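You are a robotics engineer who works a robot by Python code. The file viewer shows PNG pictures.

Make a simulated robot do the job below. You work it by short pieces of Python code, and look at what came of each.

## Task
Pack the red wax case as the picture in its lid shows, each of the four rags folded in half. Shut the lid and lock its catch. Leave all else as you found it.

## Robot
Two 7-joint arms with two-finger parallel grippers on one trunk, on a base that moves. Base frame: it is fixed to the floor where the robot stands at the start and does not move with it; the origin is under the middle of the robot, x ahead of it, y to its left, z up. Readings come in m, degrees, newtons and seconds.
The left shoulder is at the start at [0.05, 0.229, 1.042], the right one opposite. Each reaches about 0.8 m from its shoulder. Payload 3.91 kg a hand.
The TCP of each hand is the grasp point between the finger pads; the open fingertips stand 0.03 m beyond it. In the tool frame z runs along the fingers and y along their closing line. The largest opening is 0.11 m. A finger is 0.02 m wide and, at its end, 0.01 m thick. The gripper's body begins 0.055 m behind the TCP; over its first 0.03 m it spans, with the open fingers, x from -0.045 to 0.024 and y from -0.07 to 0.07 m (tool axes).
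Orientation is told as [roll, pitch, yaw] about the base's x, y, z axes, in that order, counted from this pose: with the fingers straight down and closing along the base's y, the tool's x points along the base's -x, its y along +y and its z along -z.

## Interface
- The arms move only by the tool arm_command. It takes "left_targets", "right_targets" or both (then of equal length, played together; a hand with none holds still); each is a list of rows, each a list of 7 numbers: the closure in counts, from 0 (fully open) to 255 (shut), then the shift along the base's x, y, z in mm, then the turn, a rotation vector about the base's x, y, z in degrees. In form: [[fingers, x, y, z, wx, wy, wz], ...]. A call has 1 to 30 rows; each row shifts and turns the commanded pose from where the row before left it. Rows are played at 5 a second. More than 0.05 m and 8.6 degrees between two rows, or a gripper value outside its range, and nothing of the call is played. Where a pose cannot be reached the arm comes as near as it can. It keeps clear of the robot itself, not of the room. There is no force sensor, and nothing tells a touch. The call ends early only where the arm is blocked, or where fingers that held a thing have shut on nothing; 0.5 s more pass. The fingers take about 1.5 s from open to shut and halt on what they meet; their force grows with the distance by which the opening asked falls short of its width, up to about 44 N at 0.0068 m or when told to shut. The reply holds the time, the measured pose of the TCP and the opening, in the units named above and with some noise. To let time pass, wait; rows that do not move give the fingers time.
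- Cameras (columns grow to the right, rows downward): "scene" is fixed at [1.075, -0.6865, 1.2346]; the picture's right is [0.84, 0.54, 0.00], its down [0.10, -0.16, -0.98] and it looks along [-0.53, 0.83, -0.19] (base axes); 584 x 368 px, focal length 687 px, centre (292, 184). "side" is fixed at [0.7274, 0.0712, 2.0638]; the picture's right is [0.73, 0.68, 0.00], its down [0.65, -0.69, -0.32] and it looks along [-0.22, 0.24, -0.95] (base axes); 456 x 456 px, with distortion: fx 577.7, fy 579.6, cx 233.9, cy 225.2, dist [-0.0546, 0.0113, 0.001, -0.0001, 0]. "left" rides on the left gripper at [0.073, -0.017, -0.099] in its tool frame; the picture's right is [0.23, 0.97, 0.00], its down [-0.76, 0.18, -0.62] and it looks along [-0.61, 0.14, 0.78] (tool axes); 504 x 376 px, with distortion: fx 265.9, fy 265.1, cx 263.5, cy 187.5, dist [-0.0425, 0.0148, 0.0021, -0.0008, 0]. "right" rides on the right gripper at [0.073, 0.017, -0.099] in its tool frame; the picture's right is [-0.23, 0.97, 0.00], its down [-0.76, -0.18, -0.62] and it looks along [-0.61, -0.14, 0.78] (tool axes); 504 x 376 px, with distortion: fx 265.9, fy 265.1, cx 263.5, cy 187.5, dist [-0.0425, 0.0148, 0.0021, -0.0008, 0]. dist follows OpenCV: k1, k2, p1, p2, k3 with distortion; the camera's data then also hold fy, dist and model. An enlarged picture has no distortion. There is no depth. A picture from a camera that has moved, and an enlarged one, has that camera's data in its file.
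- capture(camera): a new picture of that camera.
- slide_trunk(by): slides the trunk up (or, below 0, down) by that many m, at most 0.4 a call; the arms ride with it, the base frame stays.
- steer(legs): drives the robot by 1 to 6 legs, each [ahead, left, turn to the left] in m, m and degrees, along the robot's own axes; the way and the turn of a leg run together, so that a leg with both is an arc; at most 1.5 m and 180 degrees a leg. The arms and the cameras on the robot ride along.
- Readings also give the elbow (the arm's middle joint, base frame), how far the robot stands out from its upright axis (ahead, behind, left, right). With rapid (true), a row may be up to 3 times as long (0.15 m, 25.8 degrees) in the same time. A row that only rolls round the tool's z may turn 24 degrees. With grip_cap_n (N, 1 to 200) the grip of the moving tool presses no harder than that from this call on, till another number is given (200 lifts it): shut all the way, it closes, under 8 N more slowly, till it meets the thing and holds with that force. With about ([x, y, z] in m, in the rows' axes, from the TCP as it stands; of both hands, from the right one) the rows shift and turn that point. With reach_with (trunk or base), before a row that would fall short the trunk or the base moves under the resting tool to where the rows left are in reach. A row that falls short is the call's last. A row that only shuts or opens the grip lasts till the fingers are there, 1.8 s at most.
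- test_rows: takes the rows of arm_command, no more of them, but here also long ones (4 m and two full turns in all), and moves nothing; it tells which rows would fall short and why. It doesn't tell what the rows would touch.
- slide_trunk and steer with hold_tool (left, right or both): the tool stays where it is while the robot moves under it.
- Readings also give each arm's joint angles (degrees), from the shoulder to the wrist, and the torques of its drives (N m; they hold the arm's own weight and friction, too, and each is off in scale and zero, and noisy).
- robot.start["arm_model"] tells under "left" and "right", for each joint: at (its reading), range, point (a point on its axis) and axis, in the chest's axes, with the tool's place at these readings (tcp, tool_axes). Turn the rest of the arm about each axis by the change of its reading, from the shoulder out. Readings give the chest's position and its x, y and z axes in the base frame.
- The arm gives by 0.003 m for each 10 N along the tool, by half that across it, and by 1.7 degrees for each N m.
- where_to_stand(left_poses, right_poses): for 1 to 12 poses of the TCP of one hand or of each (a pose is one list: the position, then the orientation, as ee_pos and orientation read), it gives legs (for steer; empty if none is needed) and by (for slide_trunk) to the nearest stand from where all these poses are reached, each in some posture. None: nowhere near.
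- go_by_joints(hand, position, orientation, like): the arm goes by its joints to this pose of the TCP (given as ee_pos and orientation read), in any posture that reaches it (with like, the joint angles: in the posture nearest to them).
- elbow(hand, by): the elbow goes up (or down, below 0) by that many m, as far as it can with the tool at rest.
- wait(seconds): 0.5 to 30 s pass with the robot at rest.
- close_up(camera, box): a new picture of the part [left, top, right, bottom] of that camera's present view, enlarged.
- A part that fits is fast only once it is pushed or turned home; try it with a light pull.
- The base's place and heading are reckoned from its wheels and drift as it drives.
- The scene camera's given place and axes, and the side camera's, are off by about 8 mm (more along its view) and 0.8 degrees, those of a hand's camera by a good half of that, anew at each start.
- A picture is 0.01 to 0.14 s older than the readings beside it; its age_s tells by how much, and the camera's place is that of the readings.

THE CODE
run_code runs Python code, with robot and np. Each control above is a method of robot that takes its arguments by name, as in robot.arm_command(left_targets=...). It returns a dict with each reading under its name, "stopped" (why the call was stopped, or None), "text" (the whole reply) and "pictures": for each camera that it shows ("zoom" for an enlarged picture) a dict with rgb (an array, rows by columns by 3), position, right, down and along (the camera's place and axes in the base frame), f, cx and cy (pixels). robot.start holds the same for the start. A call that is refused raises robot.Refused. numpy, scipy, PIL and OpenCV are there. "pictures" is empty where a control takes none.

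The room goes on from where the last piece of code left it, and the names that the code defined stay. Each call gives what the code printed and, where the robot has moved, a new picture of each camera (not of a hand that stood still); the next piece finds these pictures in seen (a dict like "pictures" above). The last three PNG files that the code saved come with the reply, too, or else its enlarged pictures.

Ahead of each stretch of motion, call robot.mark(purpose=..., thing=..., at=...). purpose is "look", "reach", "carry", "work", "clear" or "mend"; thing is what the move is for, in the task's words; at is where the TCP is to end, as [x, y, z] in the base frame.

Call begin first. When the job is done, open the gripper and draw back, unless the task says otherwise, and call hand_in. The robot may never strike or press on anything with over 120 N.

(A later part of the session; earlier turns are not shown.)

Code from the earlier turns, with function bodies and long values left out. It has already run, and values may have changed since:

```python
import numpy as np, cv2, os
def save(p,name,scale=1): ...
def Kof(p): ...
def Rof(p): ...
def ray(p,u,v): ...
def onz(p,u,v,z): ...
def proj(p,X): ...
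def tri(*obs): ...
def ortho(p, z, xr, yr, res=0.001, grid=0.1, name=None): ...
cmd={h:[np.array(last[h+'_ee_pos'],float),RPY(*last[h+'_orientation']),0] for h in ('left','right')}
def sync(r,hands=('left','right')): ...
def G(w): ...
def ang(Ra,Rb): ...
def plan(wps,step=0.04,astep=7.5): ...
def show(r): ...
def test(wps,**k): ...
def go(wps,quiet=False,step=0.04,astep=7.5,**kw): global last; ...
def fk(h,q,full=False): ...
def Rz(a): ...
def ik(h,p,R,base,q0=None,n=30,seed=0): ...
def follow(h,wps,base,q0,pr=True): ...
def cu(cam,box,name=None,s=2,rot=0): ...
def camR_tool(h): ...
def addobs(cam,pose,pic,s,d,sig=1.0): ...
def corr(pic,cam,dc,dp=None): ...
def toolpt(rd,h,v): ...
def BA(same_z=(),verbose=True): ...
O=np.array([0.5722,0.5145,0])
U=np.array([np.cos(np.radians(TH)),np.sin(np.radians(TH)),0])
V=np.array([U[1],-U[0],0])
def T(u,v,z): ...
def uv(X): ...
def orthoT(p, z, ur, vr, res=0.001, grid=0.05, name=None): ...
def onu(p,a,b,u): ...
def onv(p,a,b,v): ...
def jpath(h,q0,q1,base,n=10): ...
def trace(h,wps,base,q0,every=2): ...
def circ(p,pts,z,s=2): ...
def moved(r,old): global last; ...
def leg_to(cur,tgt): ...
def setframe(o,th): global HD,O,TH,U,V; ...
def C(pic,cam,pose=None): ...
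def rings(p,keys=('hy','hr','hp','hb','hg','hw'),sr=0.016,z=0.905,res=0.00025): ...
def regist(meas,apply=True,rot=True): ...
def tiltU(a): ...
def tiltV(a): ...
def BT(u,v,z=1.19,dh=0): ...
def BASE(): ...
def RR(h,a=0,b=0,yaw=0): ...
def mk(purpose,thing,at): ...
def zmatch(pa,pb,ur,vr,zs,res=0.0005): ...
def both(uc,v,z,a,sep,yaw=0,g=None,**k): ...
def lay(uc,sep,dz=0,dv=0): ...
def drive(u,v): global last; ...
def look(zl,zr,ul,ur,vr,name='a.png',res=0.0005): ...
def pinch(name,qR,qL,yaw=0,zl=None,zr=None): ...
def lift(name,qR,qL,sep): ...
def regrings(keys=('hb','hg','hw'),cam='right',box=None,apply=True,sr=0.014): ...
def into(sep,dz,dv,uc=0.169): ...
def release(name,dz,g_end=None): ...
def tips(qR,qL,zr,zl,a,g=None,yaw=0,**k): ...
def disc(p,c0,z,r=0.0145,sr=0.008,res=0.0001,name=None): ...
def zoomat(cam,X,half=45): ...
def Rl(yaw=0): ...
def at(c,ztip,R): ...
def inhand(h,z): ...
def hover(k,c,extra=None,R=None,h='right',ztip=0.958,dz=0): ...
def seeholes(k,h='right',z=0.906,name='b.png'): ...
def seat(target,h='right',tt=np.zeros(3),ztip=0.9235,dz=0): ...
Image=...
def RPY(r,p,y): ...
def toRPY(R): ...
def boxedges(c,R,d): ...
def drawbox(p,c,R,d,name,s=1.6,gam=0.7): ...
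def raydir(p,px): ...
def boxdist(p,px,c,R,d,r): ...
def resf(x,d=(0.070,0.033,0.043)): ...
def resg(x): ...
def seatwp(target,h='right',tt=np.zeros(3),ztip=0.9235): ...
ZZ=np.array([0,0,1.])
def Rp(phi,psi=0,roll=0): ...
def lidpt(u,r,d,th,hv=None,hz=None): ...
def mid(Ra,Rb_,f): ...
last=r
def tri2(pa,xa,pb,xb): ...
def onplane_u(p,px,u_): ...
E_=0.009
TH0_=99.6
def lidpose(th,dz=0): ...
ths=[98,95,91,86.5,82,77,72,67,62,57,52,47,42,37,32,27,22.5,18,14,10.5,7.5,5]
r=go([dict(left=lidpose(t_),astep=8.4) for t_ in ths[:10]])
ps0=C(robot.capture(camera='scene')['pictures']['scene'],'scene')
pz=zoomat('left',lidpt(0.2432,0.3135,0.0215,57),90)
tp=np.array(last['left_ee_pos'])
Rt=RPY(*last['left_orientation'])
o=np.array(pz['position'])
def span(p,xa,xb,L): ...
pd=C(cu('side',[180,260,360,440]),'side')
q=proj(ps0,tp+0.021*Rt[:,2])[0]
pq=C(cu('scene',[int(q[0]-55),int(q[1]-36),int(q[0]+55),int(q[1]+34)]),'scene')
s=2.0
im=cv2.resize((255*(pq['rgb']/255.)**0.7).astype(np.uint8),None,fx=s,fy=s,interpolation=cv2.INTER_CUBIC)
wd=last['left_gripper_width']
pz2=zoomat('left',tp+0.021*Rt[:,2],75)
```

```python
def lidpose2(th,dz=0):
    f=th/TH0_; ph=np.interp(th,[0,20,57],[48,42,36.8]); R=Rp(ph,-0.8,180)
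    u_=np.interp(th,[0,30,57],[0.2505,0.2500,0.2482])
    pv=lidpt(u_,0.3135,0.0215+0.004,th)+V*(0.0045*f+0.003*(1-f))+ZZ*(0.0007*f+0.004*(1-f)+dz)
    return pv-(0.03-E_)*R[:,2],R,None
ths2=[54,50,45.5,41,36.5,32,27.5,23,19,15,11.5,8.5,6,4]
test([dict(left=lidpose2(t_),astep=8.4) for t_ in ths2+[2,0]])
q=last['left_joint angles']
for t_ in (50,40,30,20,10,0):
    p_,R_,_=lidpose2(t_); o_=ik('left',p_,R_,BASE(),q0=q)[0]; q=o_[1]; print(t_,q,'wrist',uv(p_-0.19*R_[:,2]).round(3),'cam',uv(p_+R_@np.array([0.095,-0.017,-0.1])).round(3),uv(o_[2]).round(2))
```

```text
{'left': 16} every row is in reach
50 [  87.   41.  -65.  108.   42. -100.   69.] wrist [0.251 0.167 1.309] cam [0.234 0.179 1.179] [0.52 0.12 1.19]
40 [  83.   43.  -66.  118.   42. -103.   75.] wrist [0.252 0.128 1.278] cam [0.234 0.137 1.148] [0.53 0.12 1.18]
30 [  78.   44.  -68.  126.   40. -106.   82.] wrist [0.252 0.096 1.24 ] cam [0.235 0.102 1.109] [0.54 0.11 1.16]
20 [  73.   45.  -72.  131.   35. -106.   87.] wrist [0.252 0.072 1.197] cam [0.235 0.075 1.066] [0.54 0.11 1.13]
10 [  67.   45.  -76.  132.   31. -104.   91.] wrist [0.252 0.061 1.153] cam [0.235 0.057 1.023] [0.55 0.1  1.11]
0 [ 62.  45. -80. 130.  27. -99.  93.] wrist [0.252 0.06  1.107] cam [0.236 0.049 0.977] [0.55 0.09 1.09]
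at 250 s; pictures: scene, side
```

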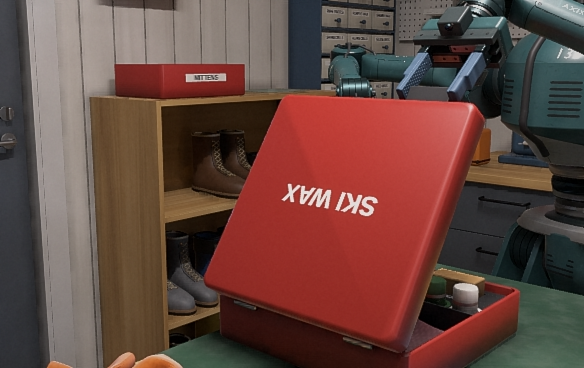

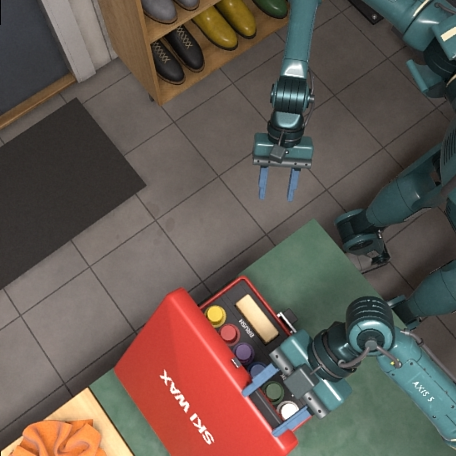

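```python
mk('work','shut the lid of the wax case',lidpose2(0)[0])
r=go([dict(left=lidpose2(t_),astep=8.4) for t_ in ths2],grip_cap_n=36); print(r['left_joint torques'])
cu('scene',[300,215,560,368],'a.png',1.6)
z=cu('left',[20,20,440,290]); Image.fromarray(cv2.resize((255*(z['rgb']/255.)**0.7).astype(np.uint8),None,fx=2,fy=2,interpolation=cv2.INTER_CUBIC)).save('b.png')
```

```text
t 253.1 stopped: None
left [0.7708, 0.2816, 0.9878] [-0.3, -44.5, -99.7] w 0.06 err mm [-1.9 -3.1  0.3] q [64.4, 45.8, -78.4, 131.2, 27.2, -101.1, 92.8] elbow [1.0831, 0.3311, 1.0978]
right [0.4817, 0.4588, 1.0089] [4.7, 35.6, 132.5] w 0.046 err mm [-1.4 -0.3 -0.9] q [101.5, 63.9, -109.4, 124.9, -89.9, 43.9, -8.5] elbow [0.276, 0.8099, 1.217]
base [0.8152, 0.7591, -117.3] chest [0.8109, 0.7602, 1.1934] out [0.48, 0.3, 0.5, 0.56]
[7.24, 2.34, 3.16, 3.95, 1.42, -1.03, -0.13]
at 253 s; pictures: scene, left, side, a.png, b.png
```

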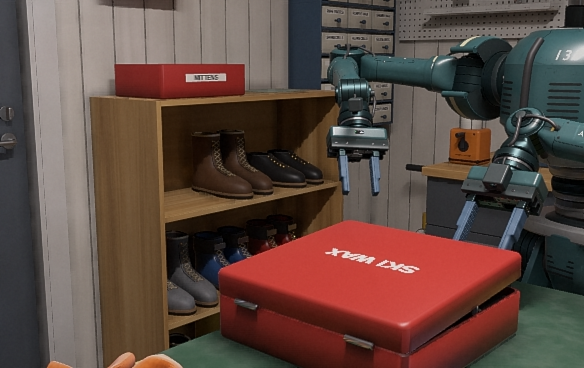

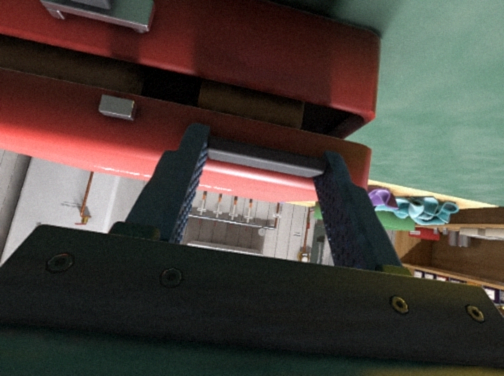

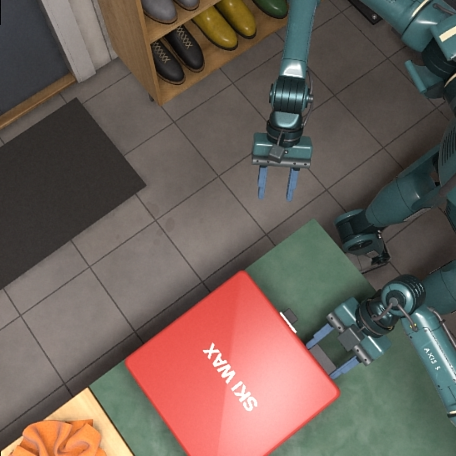

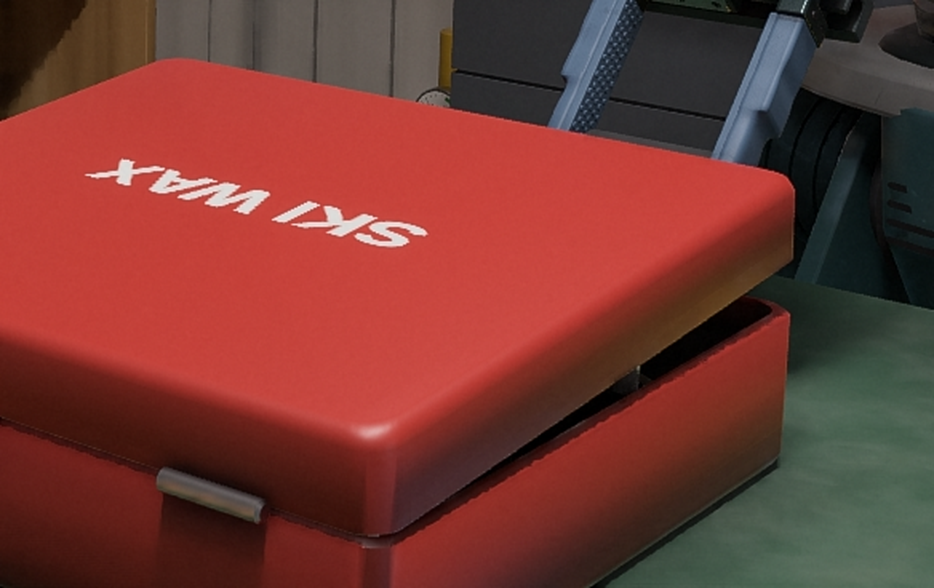

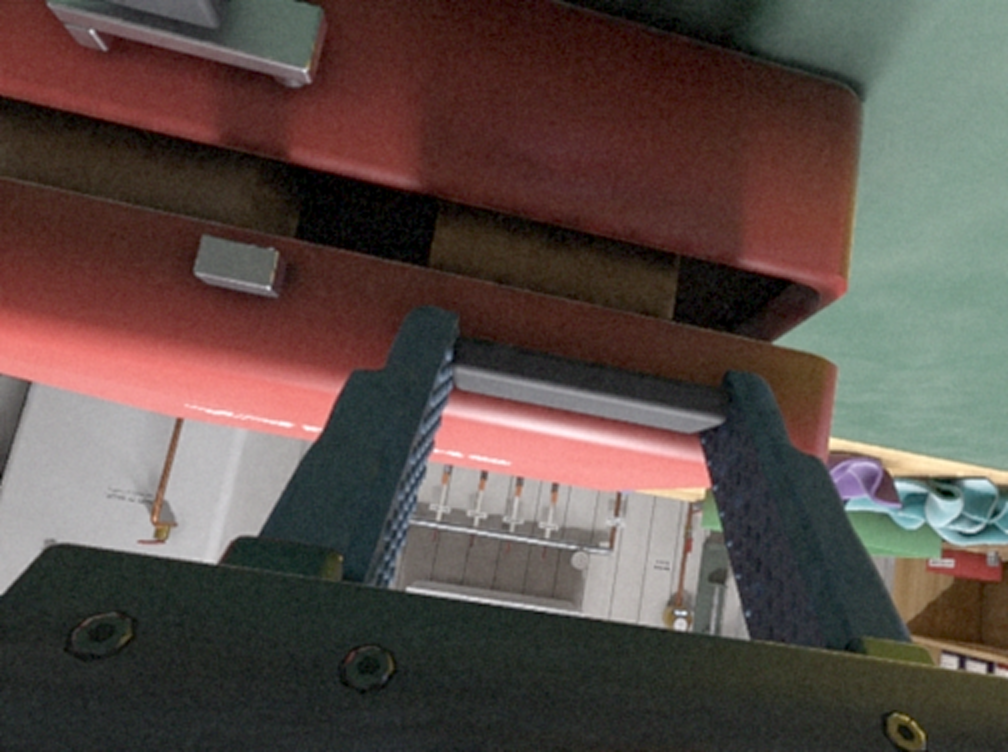

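```python
p0=cmd['left'][0].copy(); Rk=cmd['left'][1].copy(); d_=0.002*V-0.001*U
mk('work','shut the lid of the wax case',p0+d_-0.0205*ZZ)
r=go([dict(left=(p0+0.5*d_-0.009*ZZ,Rk,None)),dict(left=(p0+d_-0.0155*ZZ,Rk,None)),dict(left=(p0+d_-0.0205*ZZ,Rk,None),n=2)]); print(r['left_joint torques'])
cu('scene',[300,215,560,368],'a.png',1.6)
pz=C(cu('left',[0,0,300,224]),'left'); Image.fromarray(cv2.resize((255*(pz['rgb']/255.)**0.7).astype(np.uint8),None,fx=2,fy=2,interpolation=cv2.INTER_CUBIC)).save('b.png')
pd=C(cu('side',[200,250,380,430]),'side')
orthoT(pd,0.90,(-0.01,0.35),(0.14,0.30),res=0.0003,grid=0.02,name='c.png');
```

```text
t 254.3 stopped: None
left [0.771, 0.2841, 0.9678] [-0.1, -44.2, -99.9] w 0.06 err mm [-0.3  1.2  0.8] q [62.0, 45.6, -79.9, 129.9, 24.4, -99.3, 93.5] elbow [1.084, 0.3351, 1.088]
right [0.4826, 0.4595, 1.0098] [4.8, 35.6, 132.6] w 0.046 err mm [-0.5  0.4  0. ] q [101.5, 63.9, -109.4, 124.9, -89.9, 43.9, -8.5] elbow [0.276, 0.8099, 1.217]
base [0.8153, 0.7592, -117.2] chest [0.8115, 0.7615, 1.1934] out [0.48, 0.3, 0.5, 0.56]
[8.93, 3.13, 4.91, 1.24, -0.17, -0.17, -0.24]
at 254 s; pictures: scene, left, side, a.png, b.png, c.png
```

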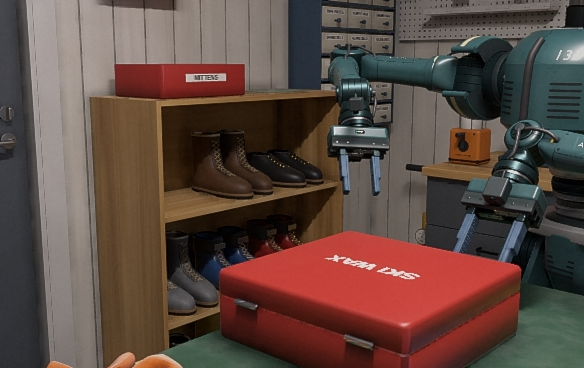

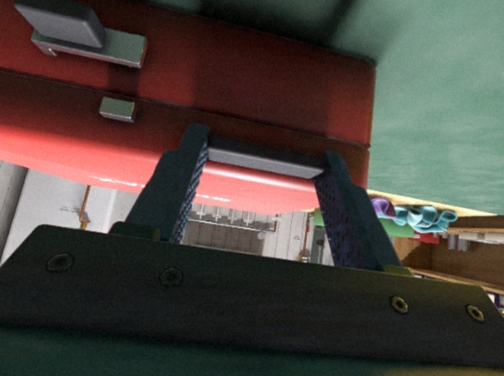

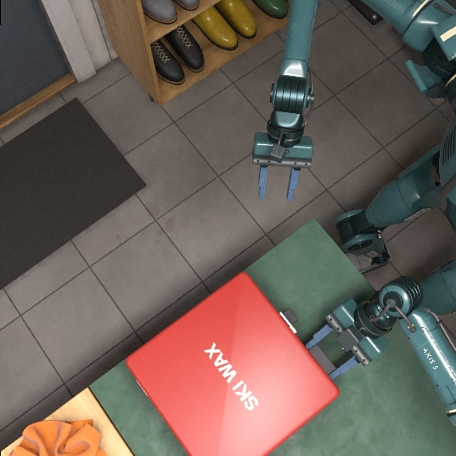

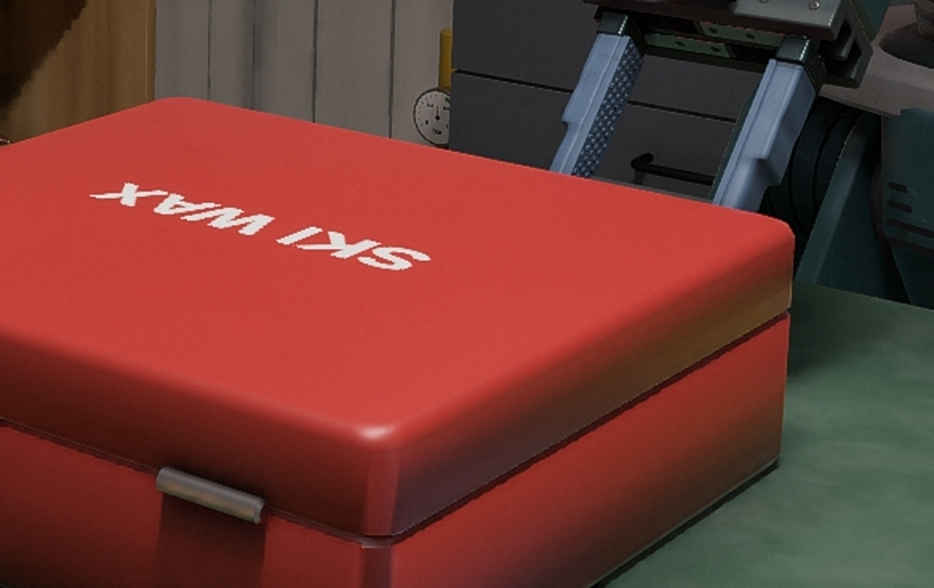

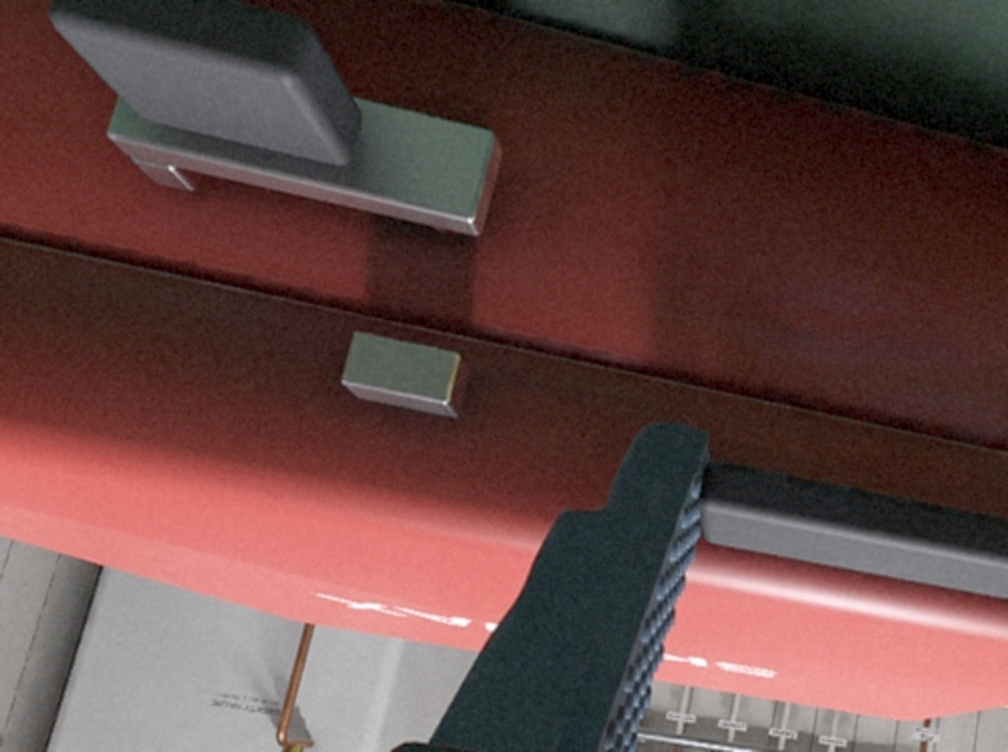

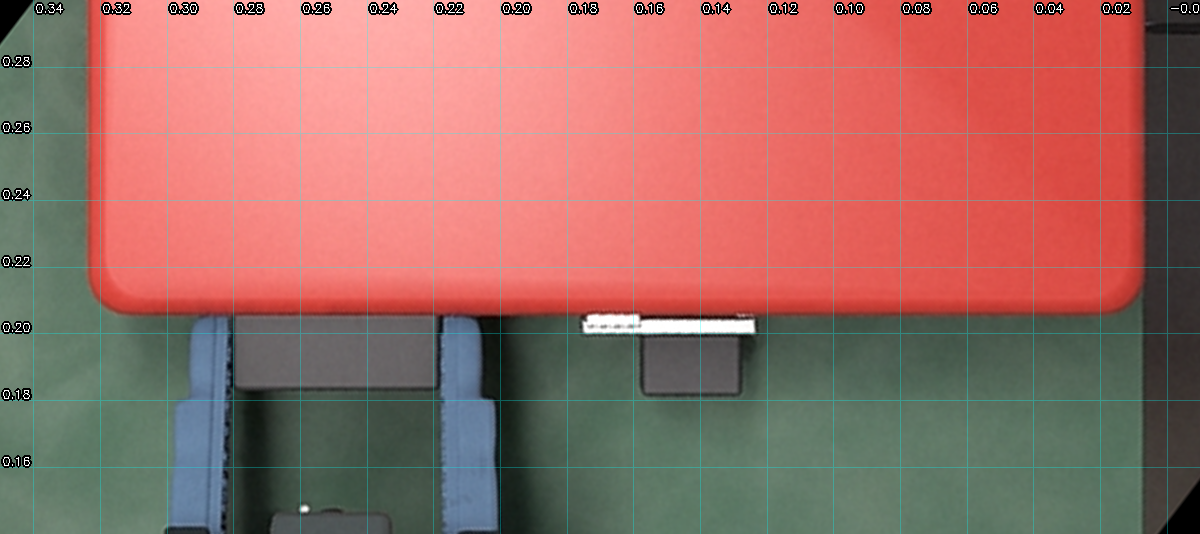

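```python
pz=C(cu('left',[0,0,190,142]),'left'); Image.fromarray(cv2.resize((255*(pz['rgb']/255.)**0.7).astype(np.uint8),None,fx=2,fy=2,interpolation=cv2.INTER_CUBIC)).save('b.png')
def orthoV(p,v_,ur,zr,res,name,grid=0.01):
    zs=np.arange(zr[1],zr[0],-res); us=np.arange(ur[1],ur[0],-res); Zg,Ug=np.meshgrid(zs,us,indexing='ij')
    P=O+Ug.reshape(-1,1)*U+v_*V+Zg.reshape(-1,1)*ZZ; q=proj(p,P)
    im=cv2.remap(np.ascontiguousarray(p['rgb']),q[:,0].reshape(Ug.shape).astype(np.float32),q[:,1].reshape(Ug.shape).astype(np.float32),cv2.INTER_CUBIC)
    im=(255*(im/255.)**0.7).astype(np.uint8); ov=im.copy()
    for g in np.arange(np.ceil(zr[0]/grid)*grid,zr[1],grid): r_=int(round((zr[1]-g)/res)); cv2.line(ov,(0,r_),(im.shape[1],r_),(0,255,255),1); cv2.putText(im,'%.2f'%g,(2,r_-2),0,0.45,(255,255,255),1)
    for g in np.arange(np.ceil(ur[0]/grid)*grid,ur[1],grid): c_=int(round((ur[1]-g)/res)); cv2.line(ov,(c_,0),(c_,im.shape[0]),(0,255,255),1); cv2.putText(im,'%.2f'%g,(c_+2,12),0,0.45,(255,255,255),1)
    Image.fromarray(cv2.addWeighted(im,0.75,ov,0.25,0)).save(name)
print(uv(pz['position']))
orthoV(pz,0.2025,(0.10,0.20),(0.865,0.955),0.00012,'a.png')
orthoV(pz,0.183,(0.11,0.20),(0.875,0.93),0.00012,'c.png')
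```

```text
[0.2314 0.0707 0.9847]
at 254 s; pictures: b.png, a.png, c.png
```

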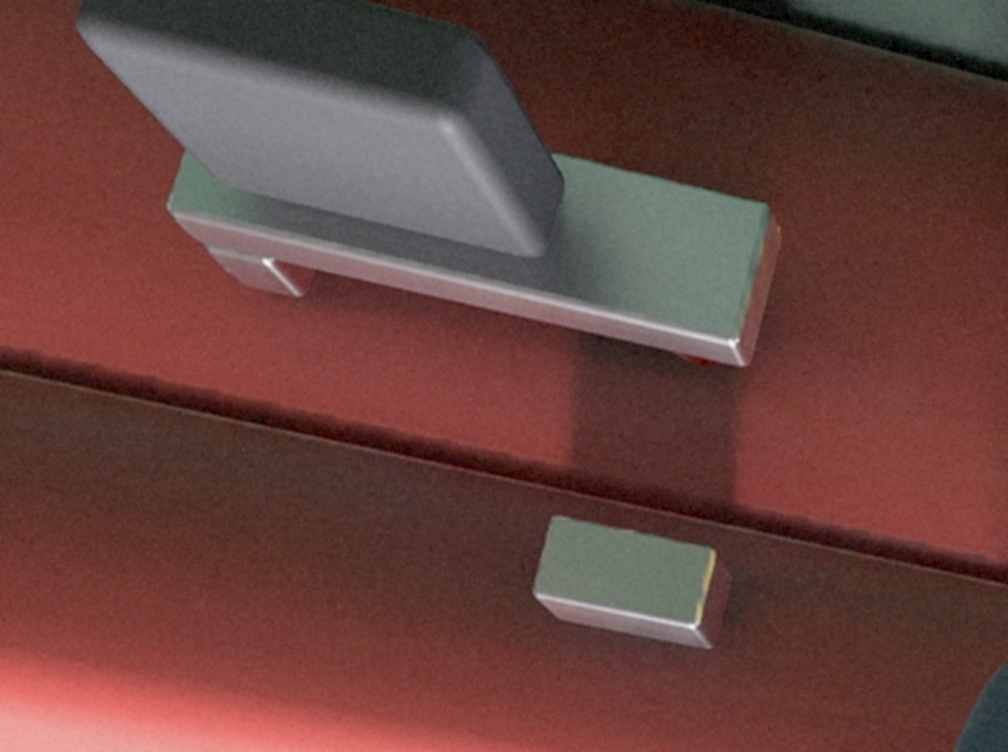

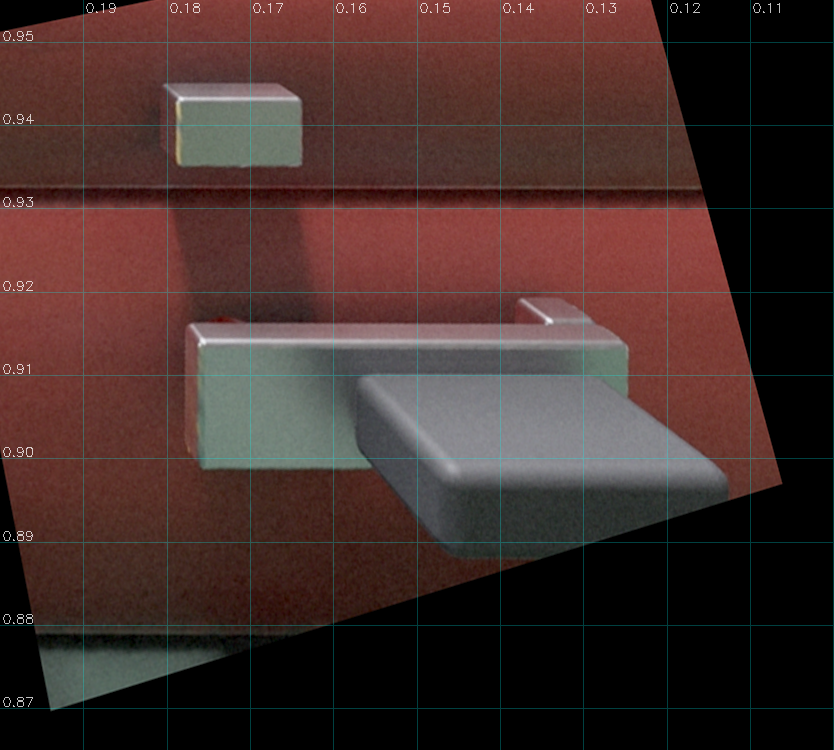

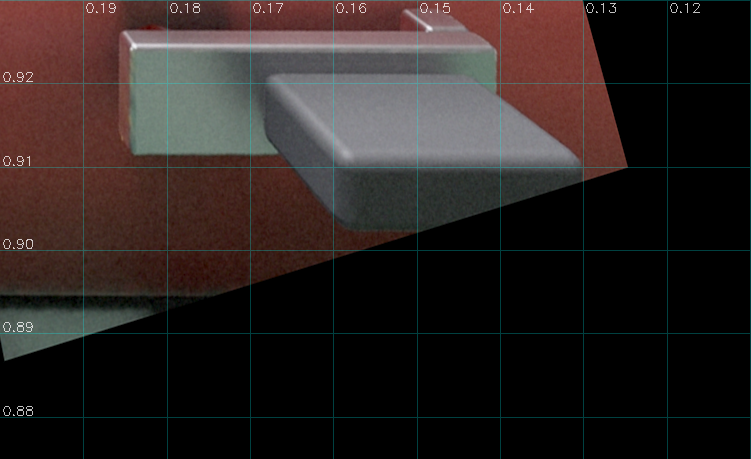

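```python
Rn=cmd['right'][1]; print('right now z',np.round([Rn[:,2]@U,Rn[:,2]@V,Rn[2,2]],2),'x',np.round([Rn[:,0]@U,Rn[:,0]@V,Rn[2,0]],2))
RH=Rp(60,52,0); print(ang(Rn,RH))
RK=Rp(43,-1,180); Rk=cmd['left'][1]
tipsL=cmd['left'][0]+0.03*Rk[:,2]; print(uv(tipsL))
hp_=(0.085,0.275)
w=[dict(left=(None,None,G(0.074)),right=(at((-0.02,0.125),0.988,mid(Rn,RH,0.3)),mid(Rn,RH,0.3),None),n=3),
   dict(left=(at((0.249,0.170),0.958,Rk),Rk,None),right=(at((0.03,0.2),0.987,mid(Rn,RH,0.7)),mid(Rn,RH,0.7),None)),
   dict(left=(at((0.19,0.158),0.915,RK),RK,255),right=(at(hp_,0.977,RH),RH,None),step=0.03),
   dict(left=(at((0.147,0.160),0.886,RK),RK,255),right=(at(hp_,0.966,RH),RH,None),step=0.02),
   dict(right=(at(hp_,0.959,RH),RH,None),n=2)]
test(w)
for tip in ((0.147,0.16,0.886),(0.147,0.19,0.883),(0.152,0.19,0.93)):
    p_=T(*tip)-0.03*RK[:,2]; o_=ik('left',p_,RK,BASE(),q0=last['left_joint angles'])[0]; print(o_[1],uv(o_[2]).round(2),'cam low',uv(p_+RK@np.array([0.1,-0.017,-0.1])).round(3))
```

```text
right now z [ 0.41  0.42 -0.81] x [0.64 0.5  0.58]
7.375965878109113
[0.2493 0.2118 0.9451]
{'left': 15, 'right': 15} every row is in reach
[  57.   22.  -90.  117.   11. -107.  102.] [0.43 0.1  1.03] cam low [ 0.133 -0.004  0.902]
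[  58.   23.  -88.  113.   12. -102.  100.] [0.44 0.1  1.04] cam low [0.133 0.026 0.899]
[  62.   24.  -85.  118.   18. -107.   98.] [0.44 0.11 1.06] cam low [0.138 0.026 0.946]
at 254 s; pictures: scene, side
```

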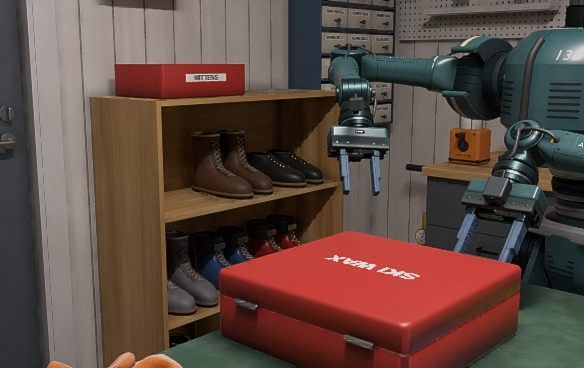

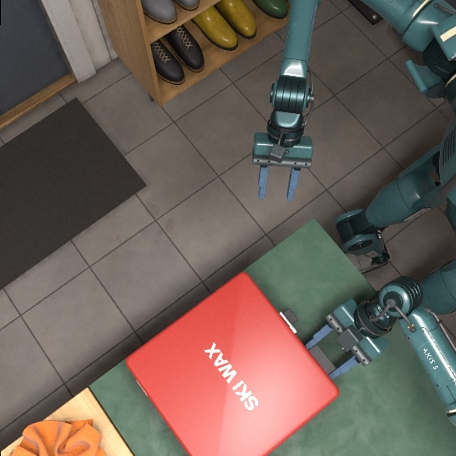

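```python
pzA=pz
mk('reach','catch of the wax case (left), steadying the lid (right)',at((0.147,0.160),0.886,RK))
r=go(w,grip_cap_n=15); print(r['right_joint torques'],uv(r['right_ee_pos']),uv(r['left_ee_pos']))
pz=zoomat('left',T(0.15,0.2,0.91),75); Image.fromarray(cv2.resize((255*(pz['rgb']/255.)**0.7).astype(np.uint8),None,fx=2,fy=2,interpolation=cv2.INTER_CUBIC)).save('b.png')
cu('scene',[280,150,560,330],'a.png',1.6)
pd=C(cu('side',[220,250,360,390]),'side')
orthoT(pd,0.895,(0.06,0.26),(0.12,0.25),res=0.0002,grid=0.01,name='c.png');
```

```text
t 257.9 stopped: None
left [0.6792, 0.3522, 0.9058] [0.1, -46.8, -100.4] w 0.0393 err mm [ 0.1  0.1 -0.7] q [57.6, 22.5, -90.7, 117.3, 12.2, -106.8, 103.3] elbow [0.969, 0.3459, 1.0362]
right [0.5845, 0.2386, 0.984] [0.3, 30.0, 132.8] w 0.046 err mm [-0.6  0.4 -1. ] q [91.9, 14.6, -101.7, 71.6, -76.4, 50.9, -17.0] elbow [0.393, 0.577, 1.1988]
base [0.8153, 0.7591, -117.2] chest [0.8115, 0.7611, 1.1936] out [0.62, 0.3, 0.38, 0.36]
[16.41, 0.73, 4.07, -0.99, 0.3, -0.57, 0.04] [0.0725 0.2655 0.984 ] [0.1474 0.1379 0.9058]
at 259 s; pictures: scene, right, left, side, b.png, a.png, c.png
```

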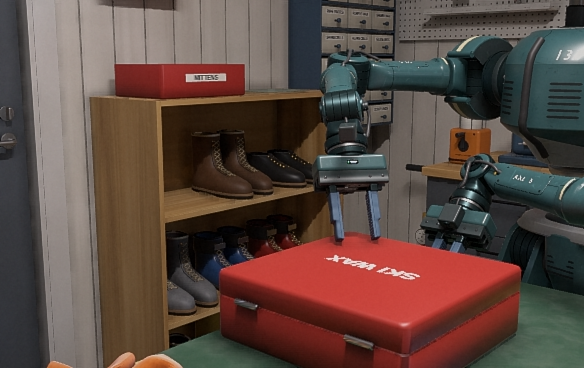

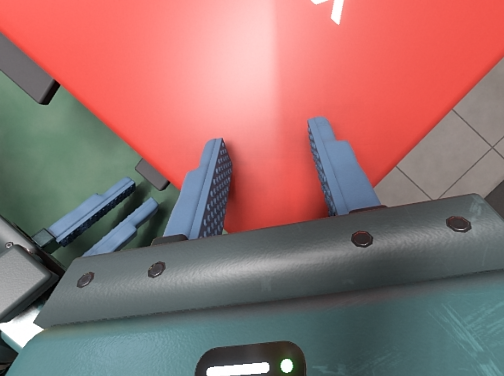

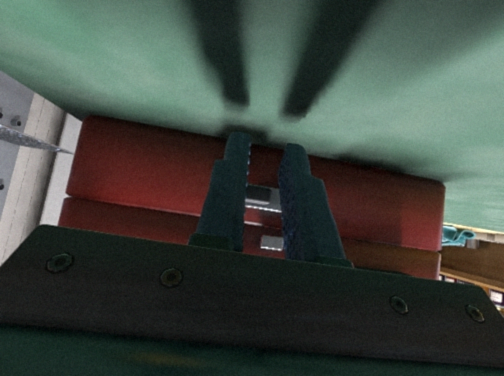

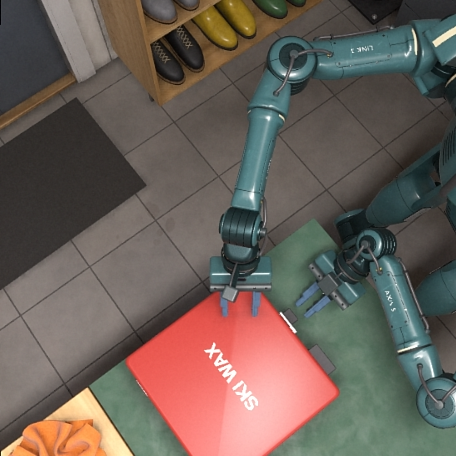

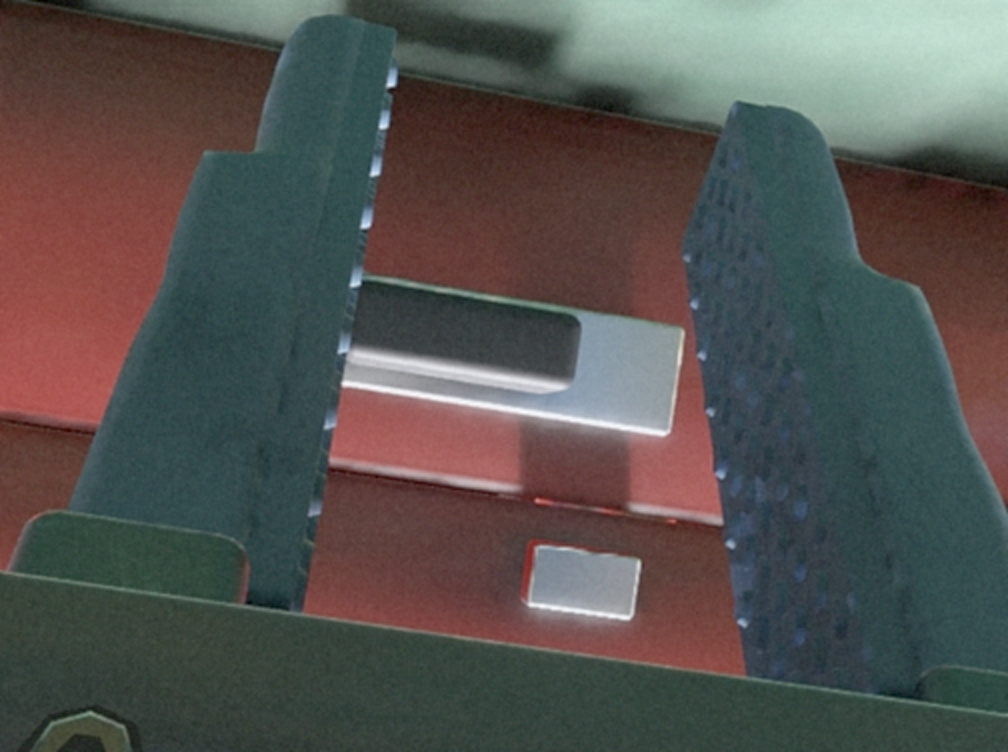

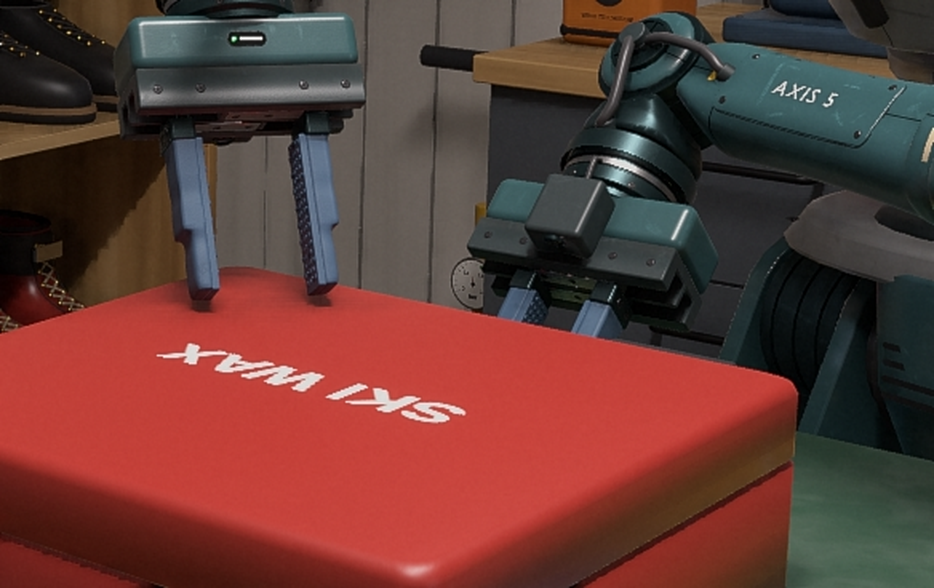

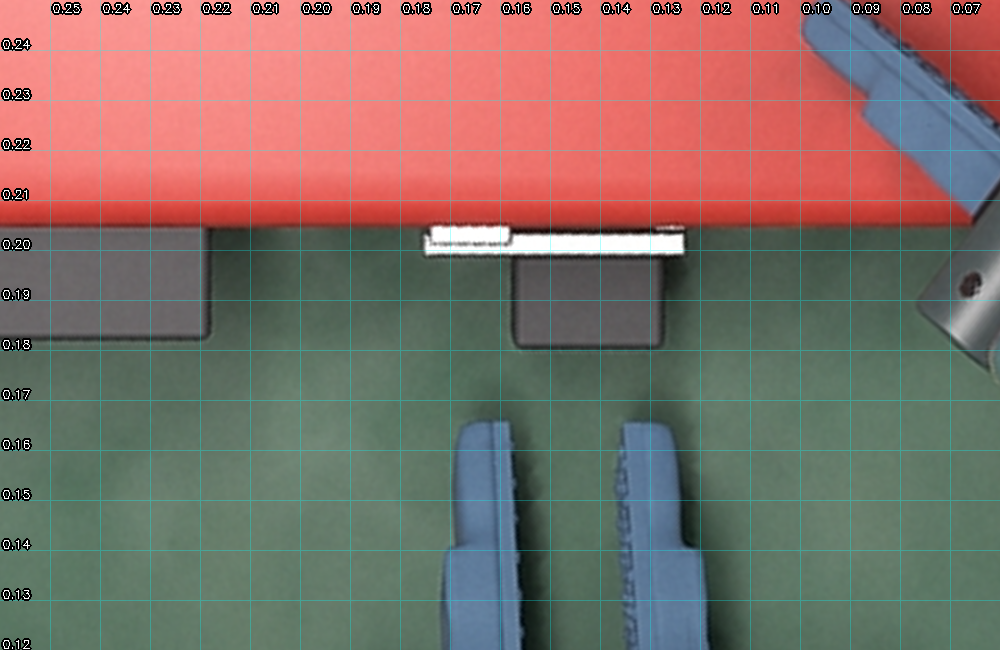

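```python
def pv_(p,px,v_):
    o=np.array(p['position']); d=raydir(p,px); return uv(o+d*((v_-uv(o)[1])/(d@V)))
print('cam',uv(pz['position']))
for nm,px,v_ in (('knob low +u',(581,316),0.185),('knob top +u',(574,385),0.185),('plate low +u',(685,328),0.2045),('plate top +u',(668,434),0.2045),('keeper low +u',(641,559),0.2115),('keeper top +u',(633,619),0.2115),('keeper top -u',(529,604),0.2115),('rim',(600,510),0.217),('case bottom',(600,112),0.217)):
    print(nm,pv_(pz,np.array(px)/2,v_))
tp=np.array(last['left_ee_pos']); Rt=RPY(*last['left_orientation'])
print('tip corners',[uv(tp+Rt@np.array([a,0,0.03])) for a in(-0.01,0.01)])
print((proj(pz,np.array([tp+Rt@np.array([a,b_,0.03]) for a,b_ in((0.01,0.01),(-0.01,0.01),(0.01,-0.01))]))*2).round(0))
print(tri2(pz,np.array([668,434])/2,pzA,np.array([735,340])/2),tri2(pz,np.array([633,619])/2,pzA,np.array([696,624])/2))
```

```text
cam [0.1305 0.0175 0.9173]
knob low +u [0.1569 0.185  0.9013]
knob top +u [0.1575 0.185  0.9102]
plate low +u [0.1755 0.2045 0.8985]
plate top +u [0.1753 0.2045 0.9141]
keeper low +u [0.1758 0.2115 0.933 ]
keeper top +u [0.176  0.2115 0.9418]
keeper top -u [0.1602 0.2115 0.9419]
rim [0.1696 0.217  0.927 ]
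case bottom [0.1598 0.217  0.8661]
tip corners [array([0.147 , 0.1666, 0.8926]), array([0.1472, 0.1529, 0.878 ])]
[[668.  83.]
 [619. 232.]
 [485.  45.]]
(array([0.1751, 0.2034, 0.9142]), array([0.1757, 0.2032, 0.9134])) (array([0.1755, 0.2093, 0.9416]), array([0.176 , 0.2092, 0.9408]))
at 259 s; pictures: none, as the robot has not moved
```

```python
PV=np.array([0.168,0.906])
def hookpose(al,rho=0.029,gap=0):
    a=np.radians(al); P=PV+rho*np.array([-np.cos(a),np.sin(a)])+(0.0045+gap)*np.array([-np.sin(a),-np.cos(a)])
    return T(P[0]-0.0115,0.1922,P[1]-0.0213)-0.03*RK[:,2],RK,255
print(uv(hookpose(0)[0]+0.03*RK[:,2]))
pin=hookpose(0,gap=0.0025)
mk('reach','catch of the wax case',pin[0])
r=go([dict(left=(pin[0]-0.024*V+0.002*ZZ,RK,255),right=(at(hp_,0.955,RH),RH,None),step=0.012),dict(left=pin,right=(at(hp_,0.9515,RH),RH,None),step=0.012)])
print(r['right_joint torques'],r['left_joint torques'])
if not r['stopped'] and np.linalg.norm(np.array(r['left_ee_pos'])-cmd['left'][0])<0.003:
    mk('work','lock the catch',hookpose(90)[0])
    r=go([dict(left=hookpose(a_)) for a_ in (4,11,18,25)]); print(r['right_joint torques'],r['left_joint torques'])
pz=zoomat('left',T(0.15,0.2,0.91),75); Image.fromarray(cv2.resize((255*(pz['rgb']/255.)**0.7).astype(np.uint8),None,fx=2,fy=2,interpolation=cv2.INTER_CUBIC)).save('b.png')
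cu('scene',[280,150,560,330],'a.png',1.6)
pd=C(cu('side',[220,250,360,390]),'side')
orthoT(pd,0.91,(0.06,0.26),(0.12,0.25),res=0.0002,grid=0.01,name='c.png');
```

```text
[0.1275 0.1922 0.8802]
t 260.9 stopped: None
left [0.6548, 0.3243, 0.8976] [0.0, -47.3, -100.3] w 0.0 err mm [ 0.1  0.8 -0.6] q [58.1, 20.5, -89.2, 109.2, 12.1, -101.2, 100.6] elbow [0.957, 0.347, 1.0371]
right [0.5842, 0.2386, 0.9833] [0.0, 30.3, 132.7] w 0.046 err mm [-0.9  0.4  5.8] q [91.4, 14.6, -101.4, 71.3, -76.2, 50.7, -17.5] elbow [0.3931, 0.5769, 1.197]
base [0.8153, 0.7591, -117.2] chest [0.812, 0.7621, 1.1938] out [0.62, 0.3, 0.37, 0.36]
[10.72, -0.64, 1.67, -0.98, 0.18, 0.13, 0.06] [11.31, -0.14, 5.04, 3.15, -0.68, -0.2, 0.05]
t 262.0 stopped: None
left [0.6553, 0.3244, 0.913] [-0.1, -47.3, -100.2] w 0.0 err mm [-0.2  1.  -0.3] q [59.8, 20.7, -88.5, 110.9, 14.1, -102.7, 100.4] elbow [0.956, 0.342, 1.0451]
right [0.5842, 0.2386, 0.9833] [0.0, 30.3, 132.6] w 0.046 err mm [-0.9  0.4  5.8] q [91.4, 14.6, -101.5, 71.2, -76.2, 50.8, -17.5] elbow [0.393, 0.577, 1.198]
base [0.8152, 0.7591, -117.2] chest [0.8119, 0.7621, 1.194] out [0.62, 0.3, 0.38, 0.36]
[10.8, 0.21, 1.54, -0.63, -0.11, -0.01, -0.02] [12.34, 0.12, 5.73, 2.69, -0.88, -0.3, -0.03]
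at 262 s; pictures: scene, left, side, b.png, a.png, c.png
```

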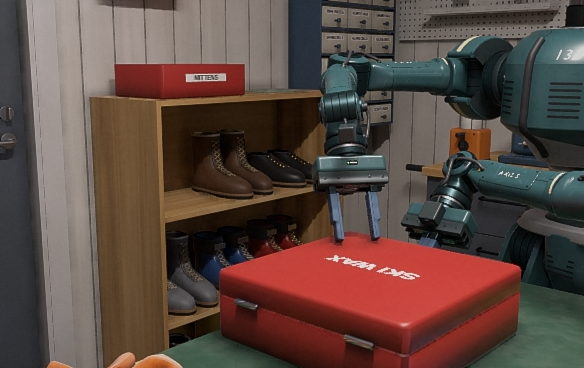

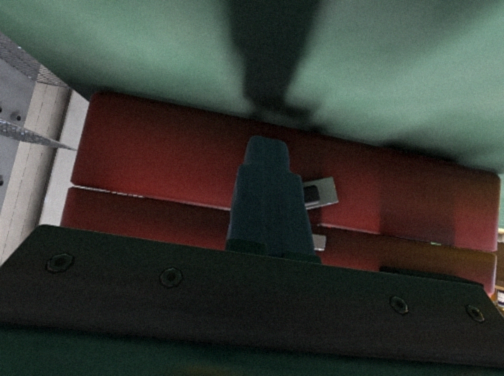

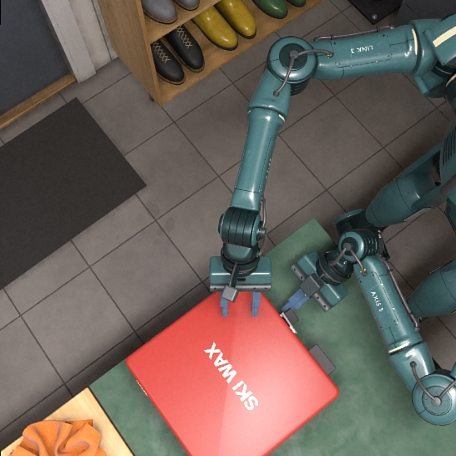

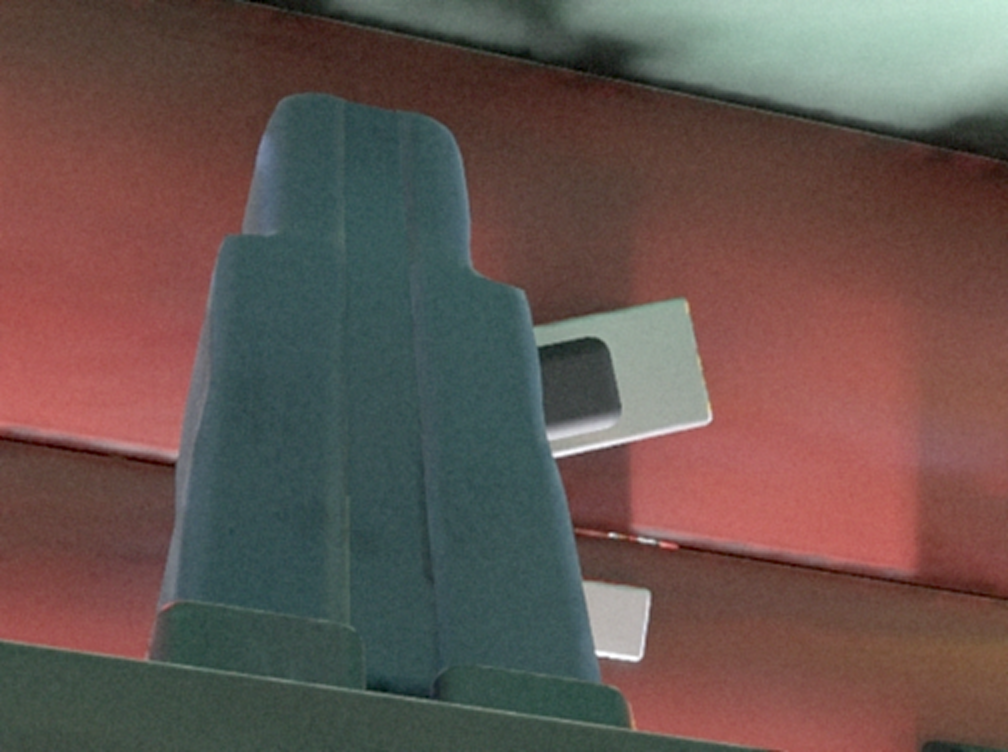

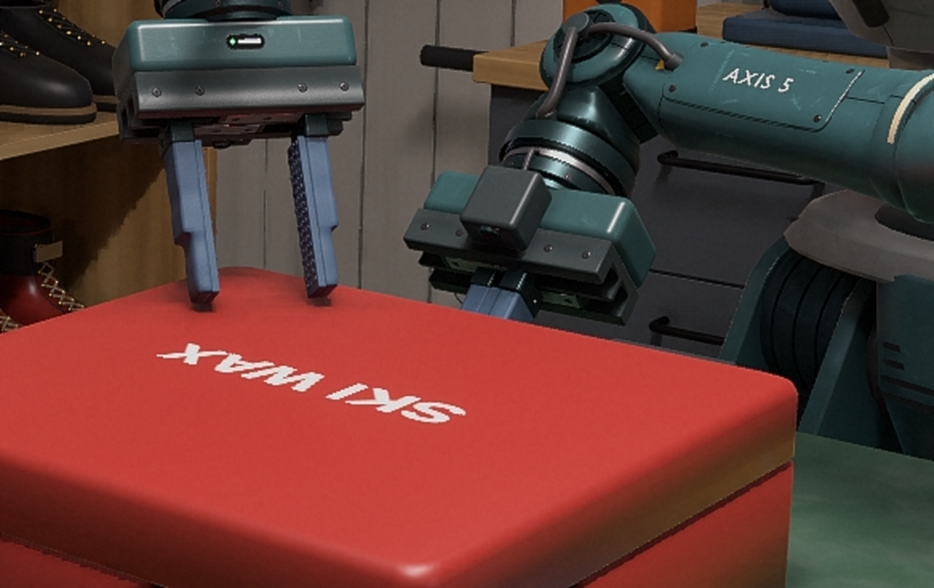

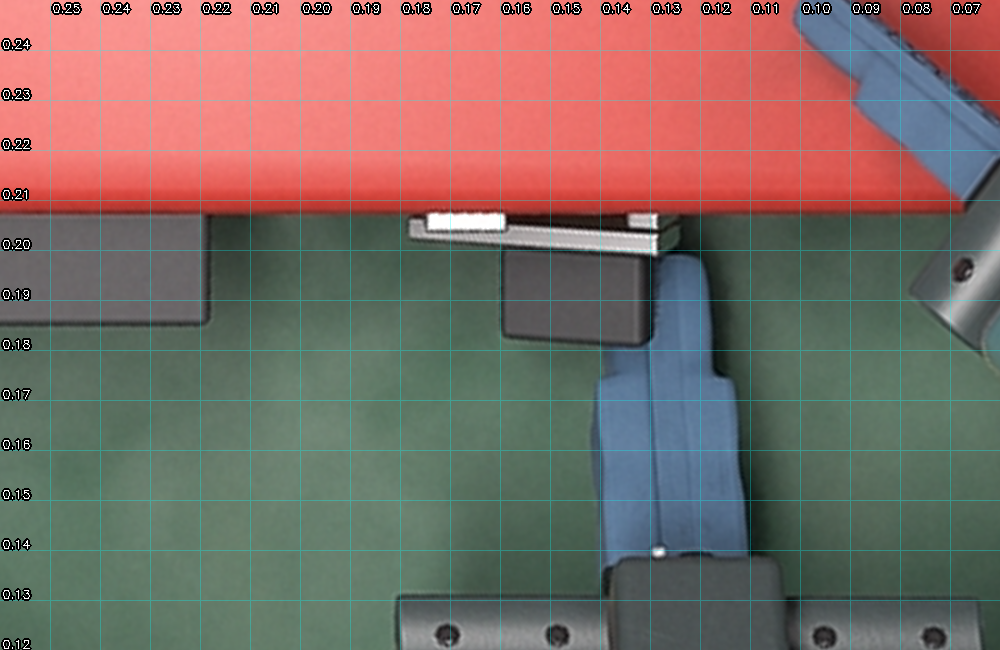

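```python
mk('work','lock the catch',hookpose(90)[0])
r=go([dict(left=hookpose(a_)) for a_ in (34,44,54,63,71,78,84,90)]); print(r['right_joint torques'],r['left_joint torques'])
pz=zoomat('left',T(0.16,0.2,0.92),75); Image.fromarray(cv2.resize((255*(pz['rgb']/255.)**0.7).astype(np.uint8),None,fx=2,fy=2,interpolation=cv2.INTER_CUBIC)).save('b.png')
pr=zoomat('right',T(0.168,0.2,0.935),60); Image.fromarray(cv2.resize((255*(pr['rgb']/255.)**0.7).astype(np.uint8),None,fx=1.6,fy=1.6,interpolation=cv2.INTER_CUBIC)).save('a.png')
pd=C(cu('side',[255,285,335,365]),'side')
orthoT(pd,0.94,(0.11,0.23),(0.15,0.23),res=0.00012,grid=0.01,name='c.png');
```

```text
t 263.9 stopped: None
left [0.6777, 0.3204, 0.9347] [-0.2, -47.4, -100.2] w 0.0 err mm [-1.1  0.9  0.5] q [60.7, 25.1, -86.5, 116.8, 15.5, -104.7, 99.0] elbow [0.9779, 0.3359, 1.0529]
right [0.5842, 0.2386, 0.9833] [0.0, 30.3, 132.6] w 0.046 err mm [-0.9  0.4  5.8] q [91.4, 14.5, -101.5, 71.2, -76.2, 50.7, -17.5] elbow [0.3929, 0.5769, 1.197]
base [0.8152, 0.7591, -117.3] chest [0.8117, 0.7622, 1.194] out [0.62, 0.3, 0.4, 0.36]
[11.27, -0.15, 1.88, -1.0, -0.18, -0.04, 0.04] [9.88, 1.96, 4.44, 1.86, -0.39, -0.77, 0.02]
at 264 s; pictures: scene, left, side, b.png, a.png, c.png
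```

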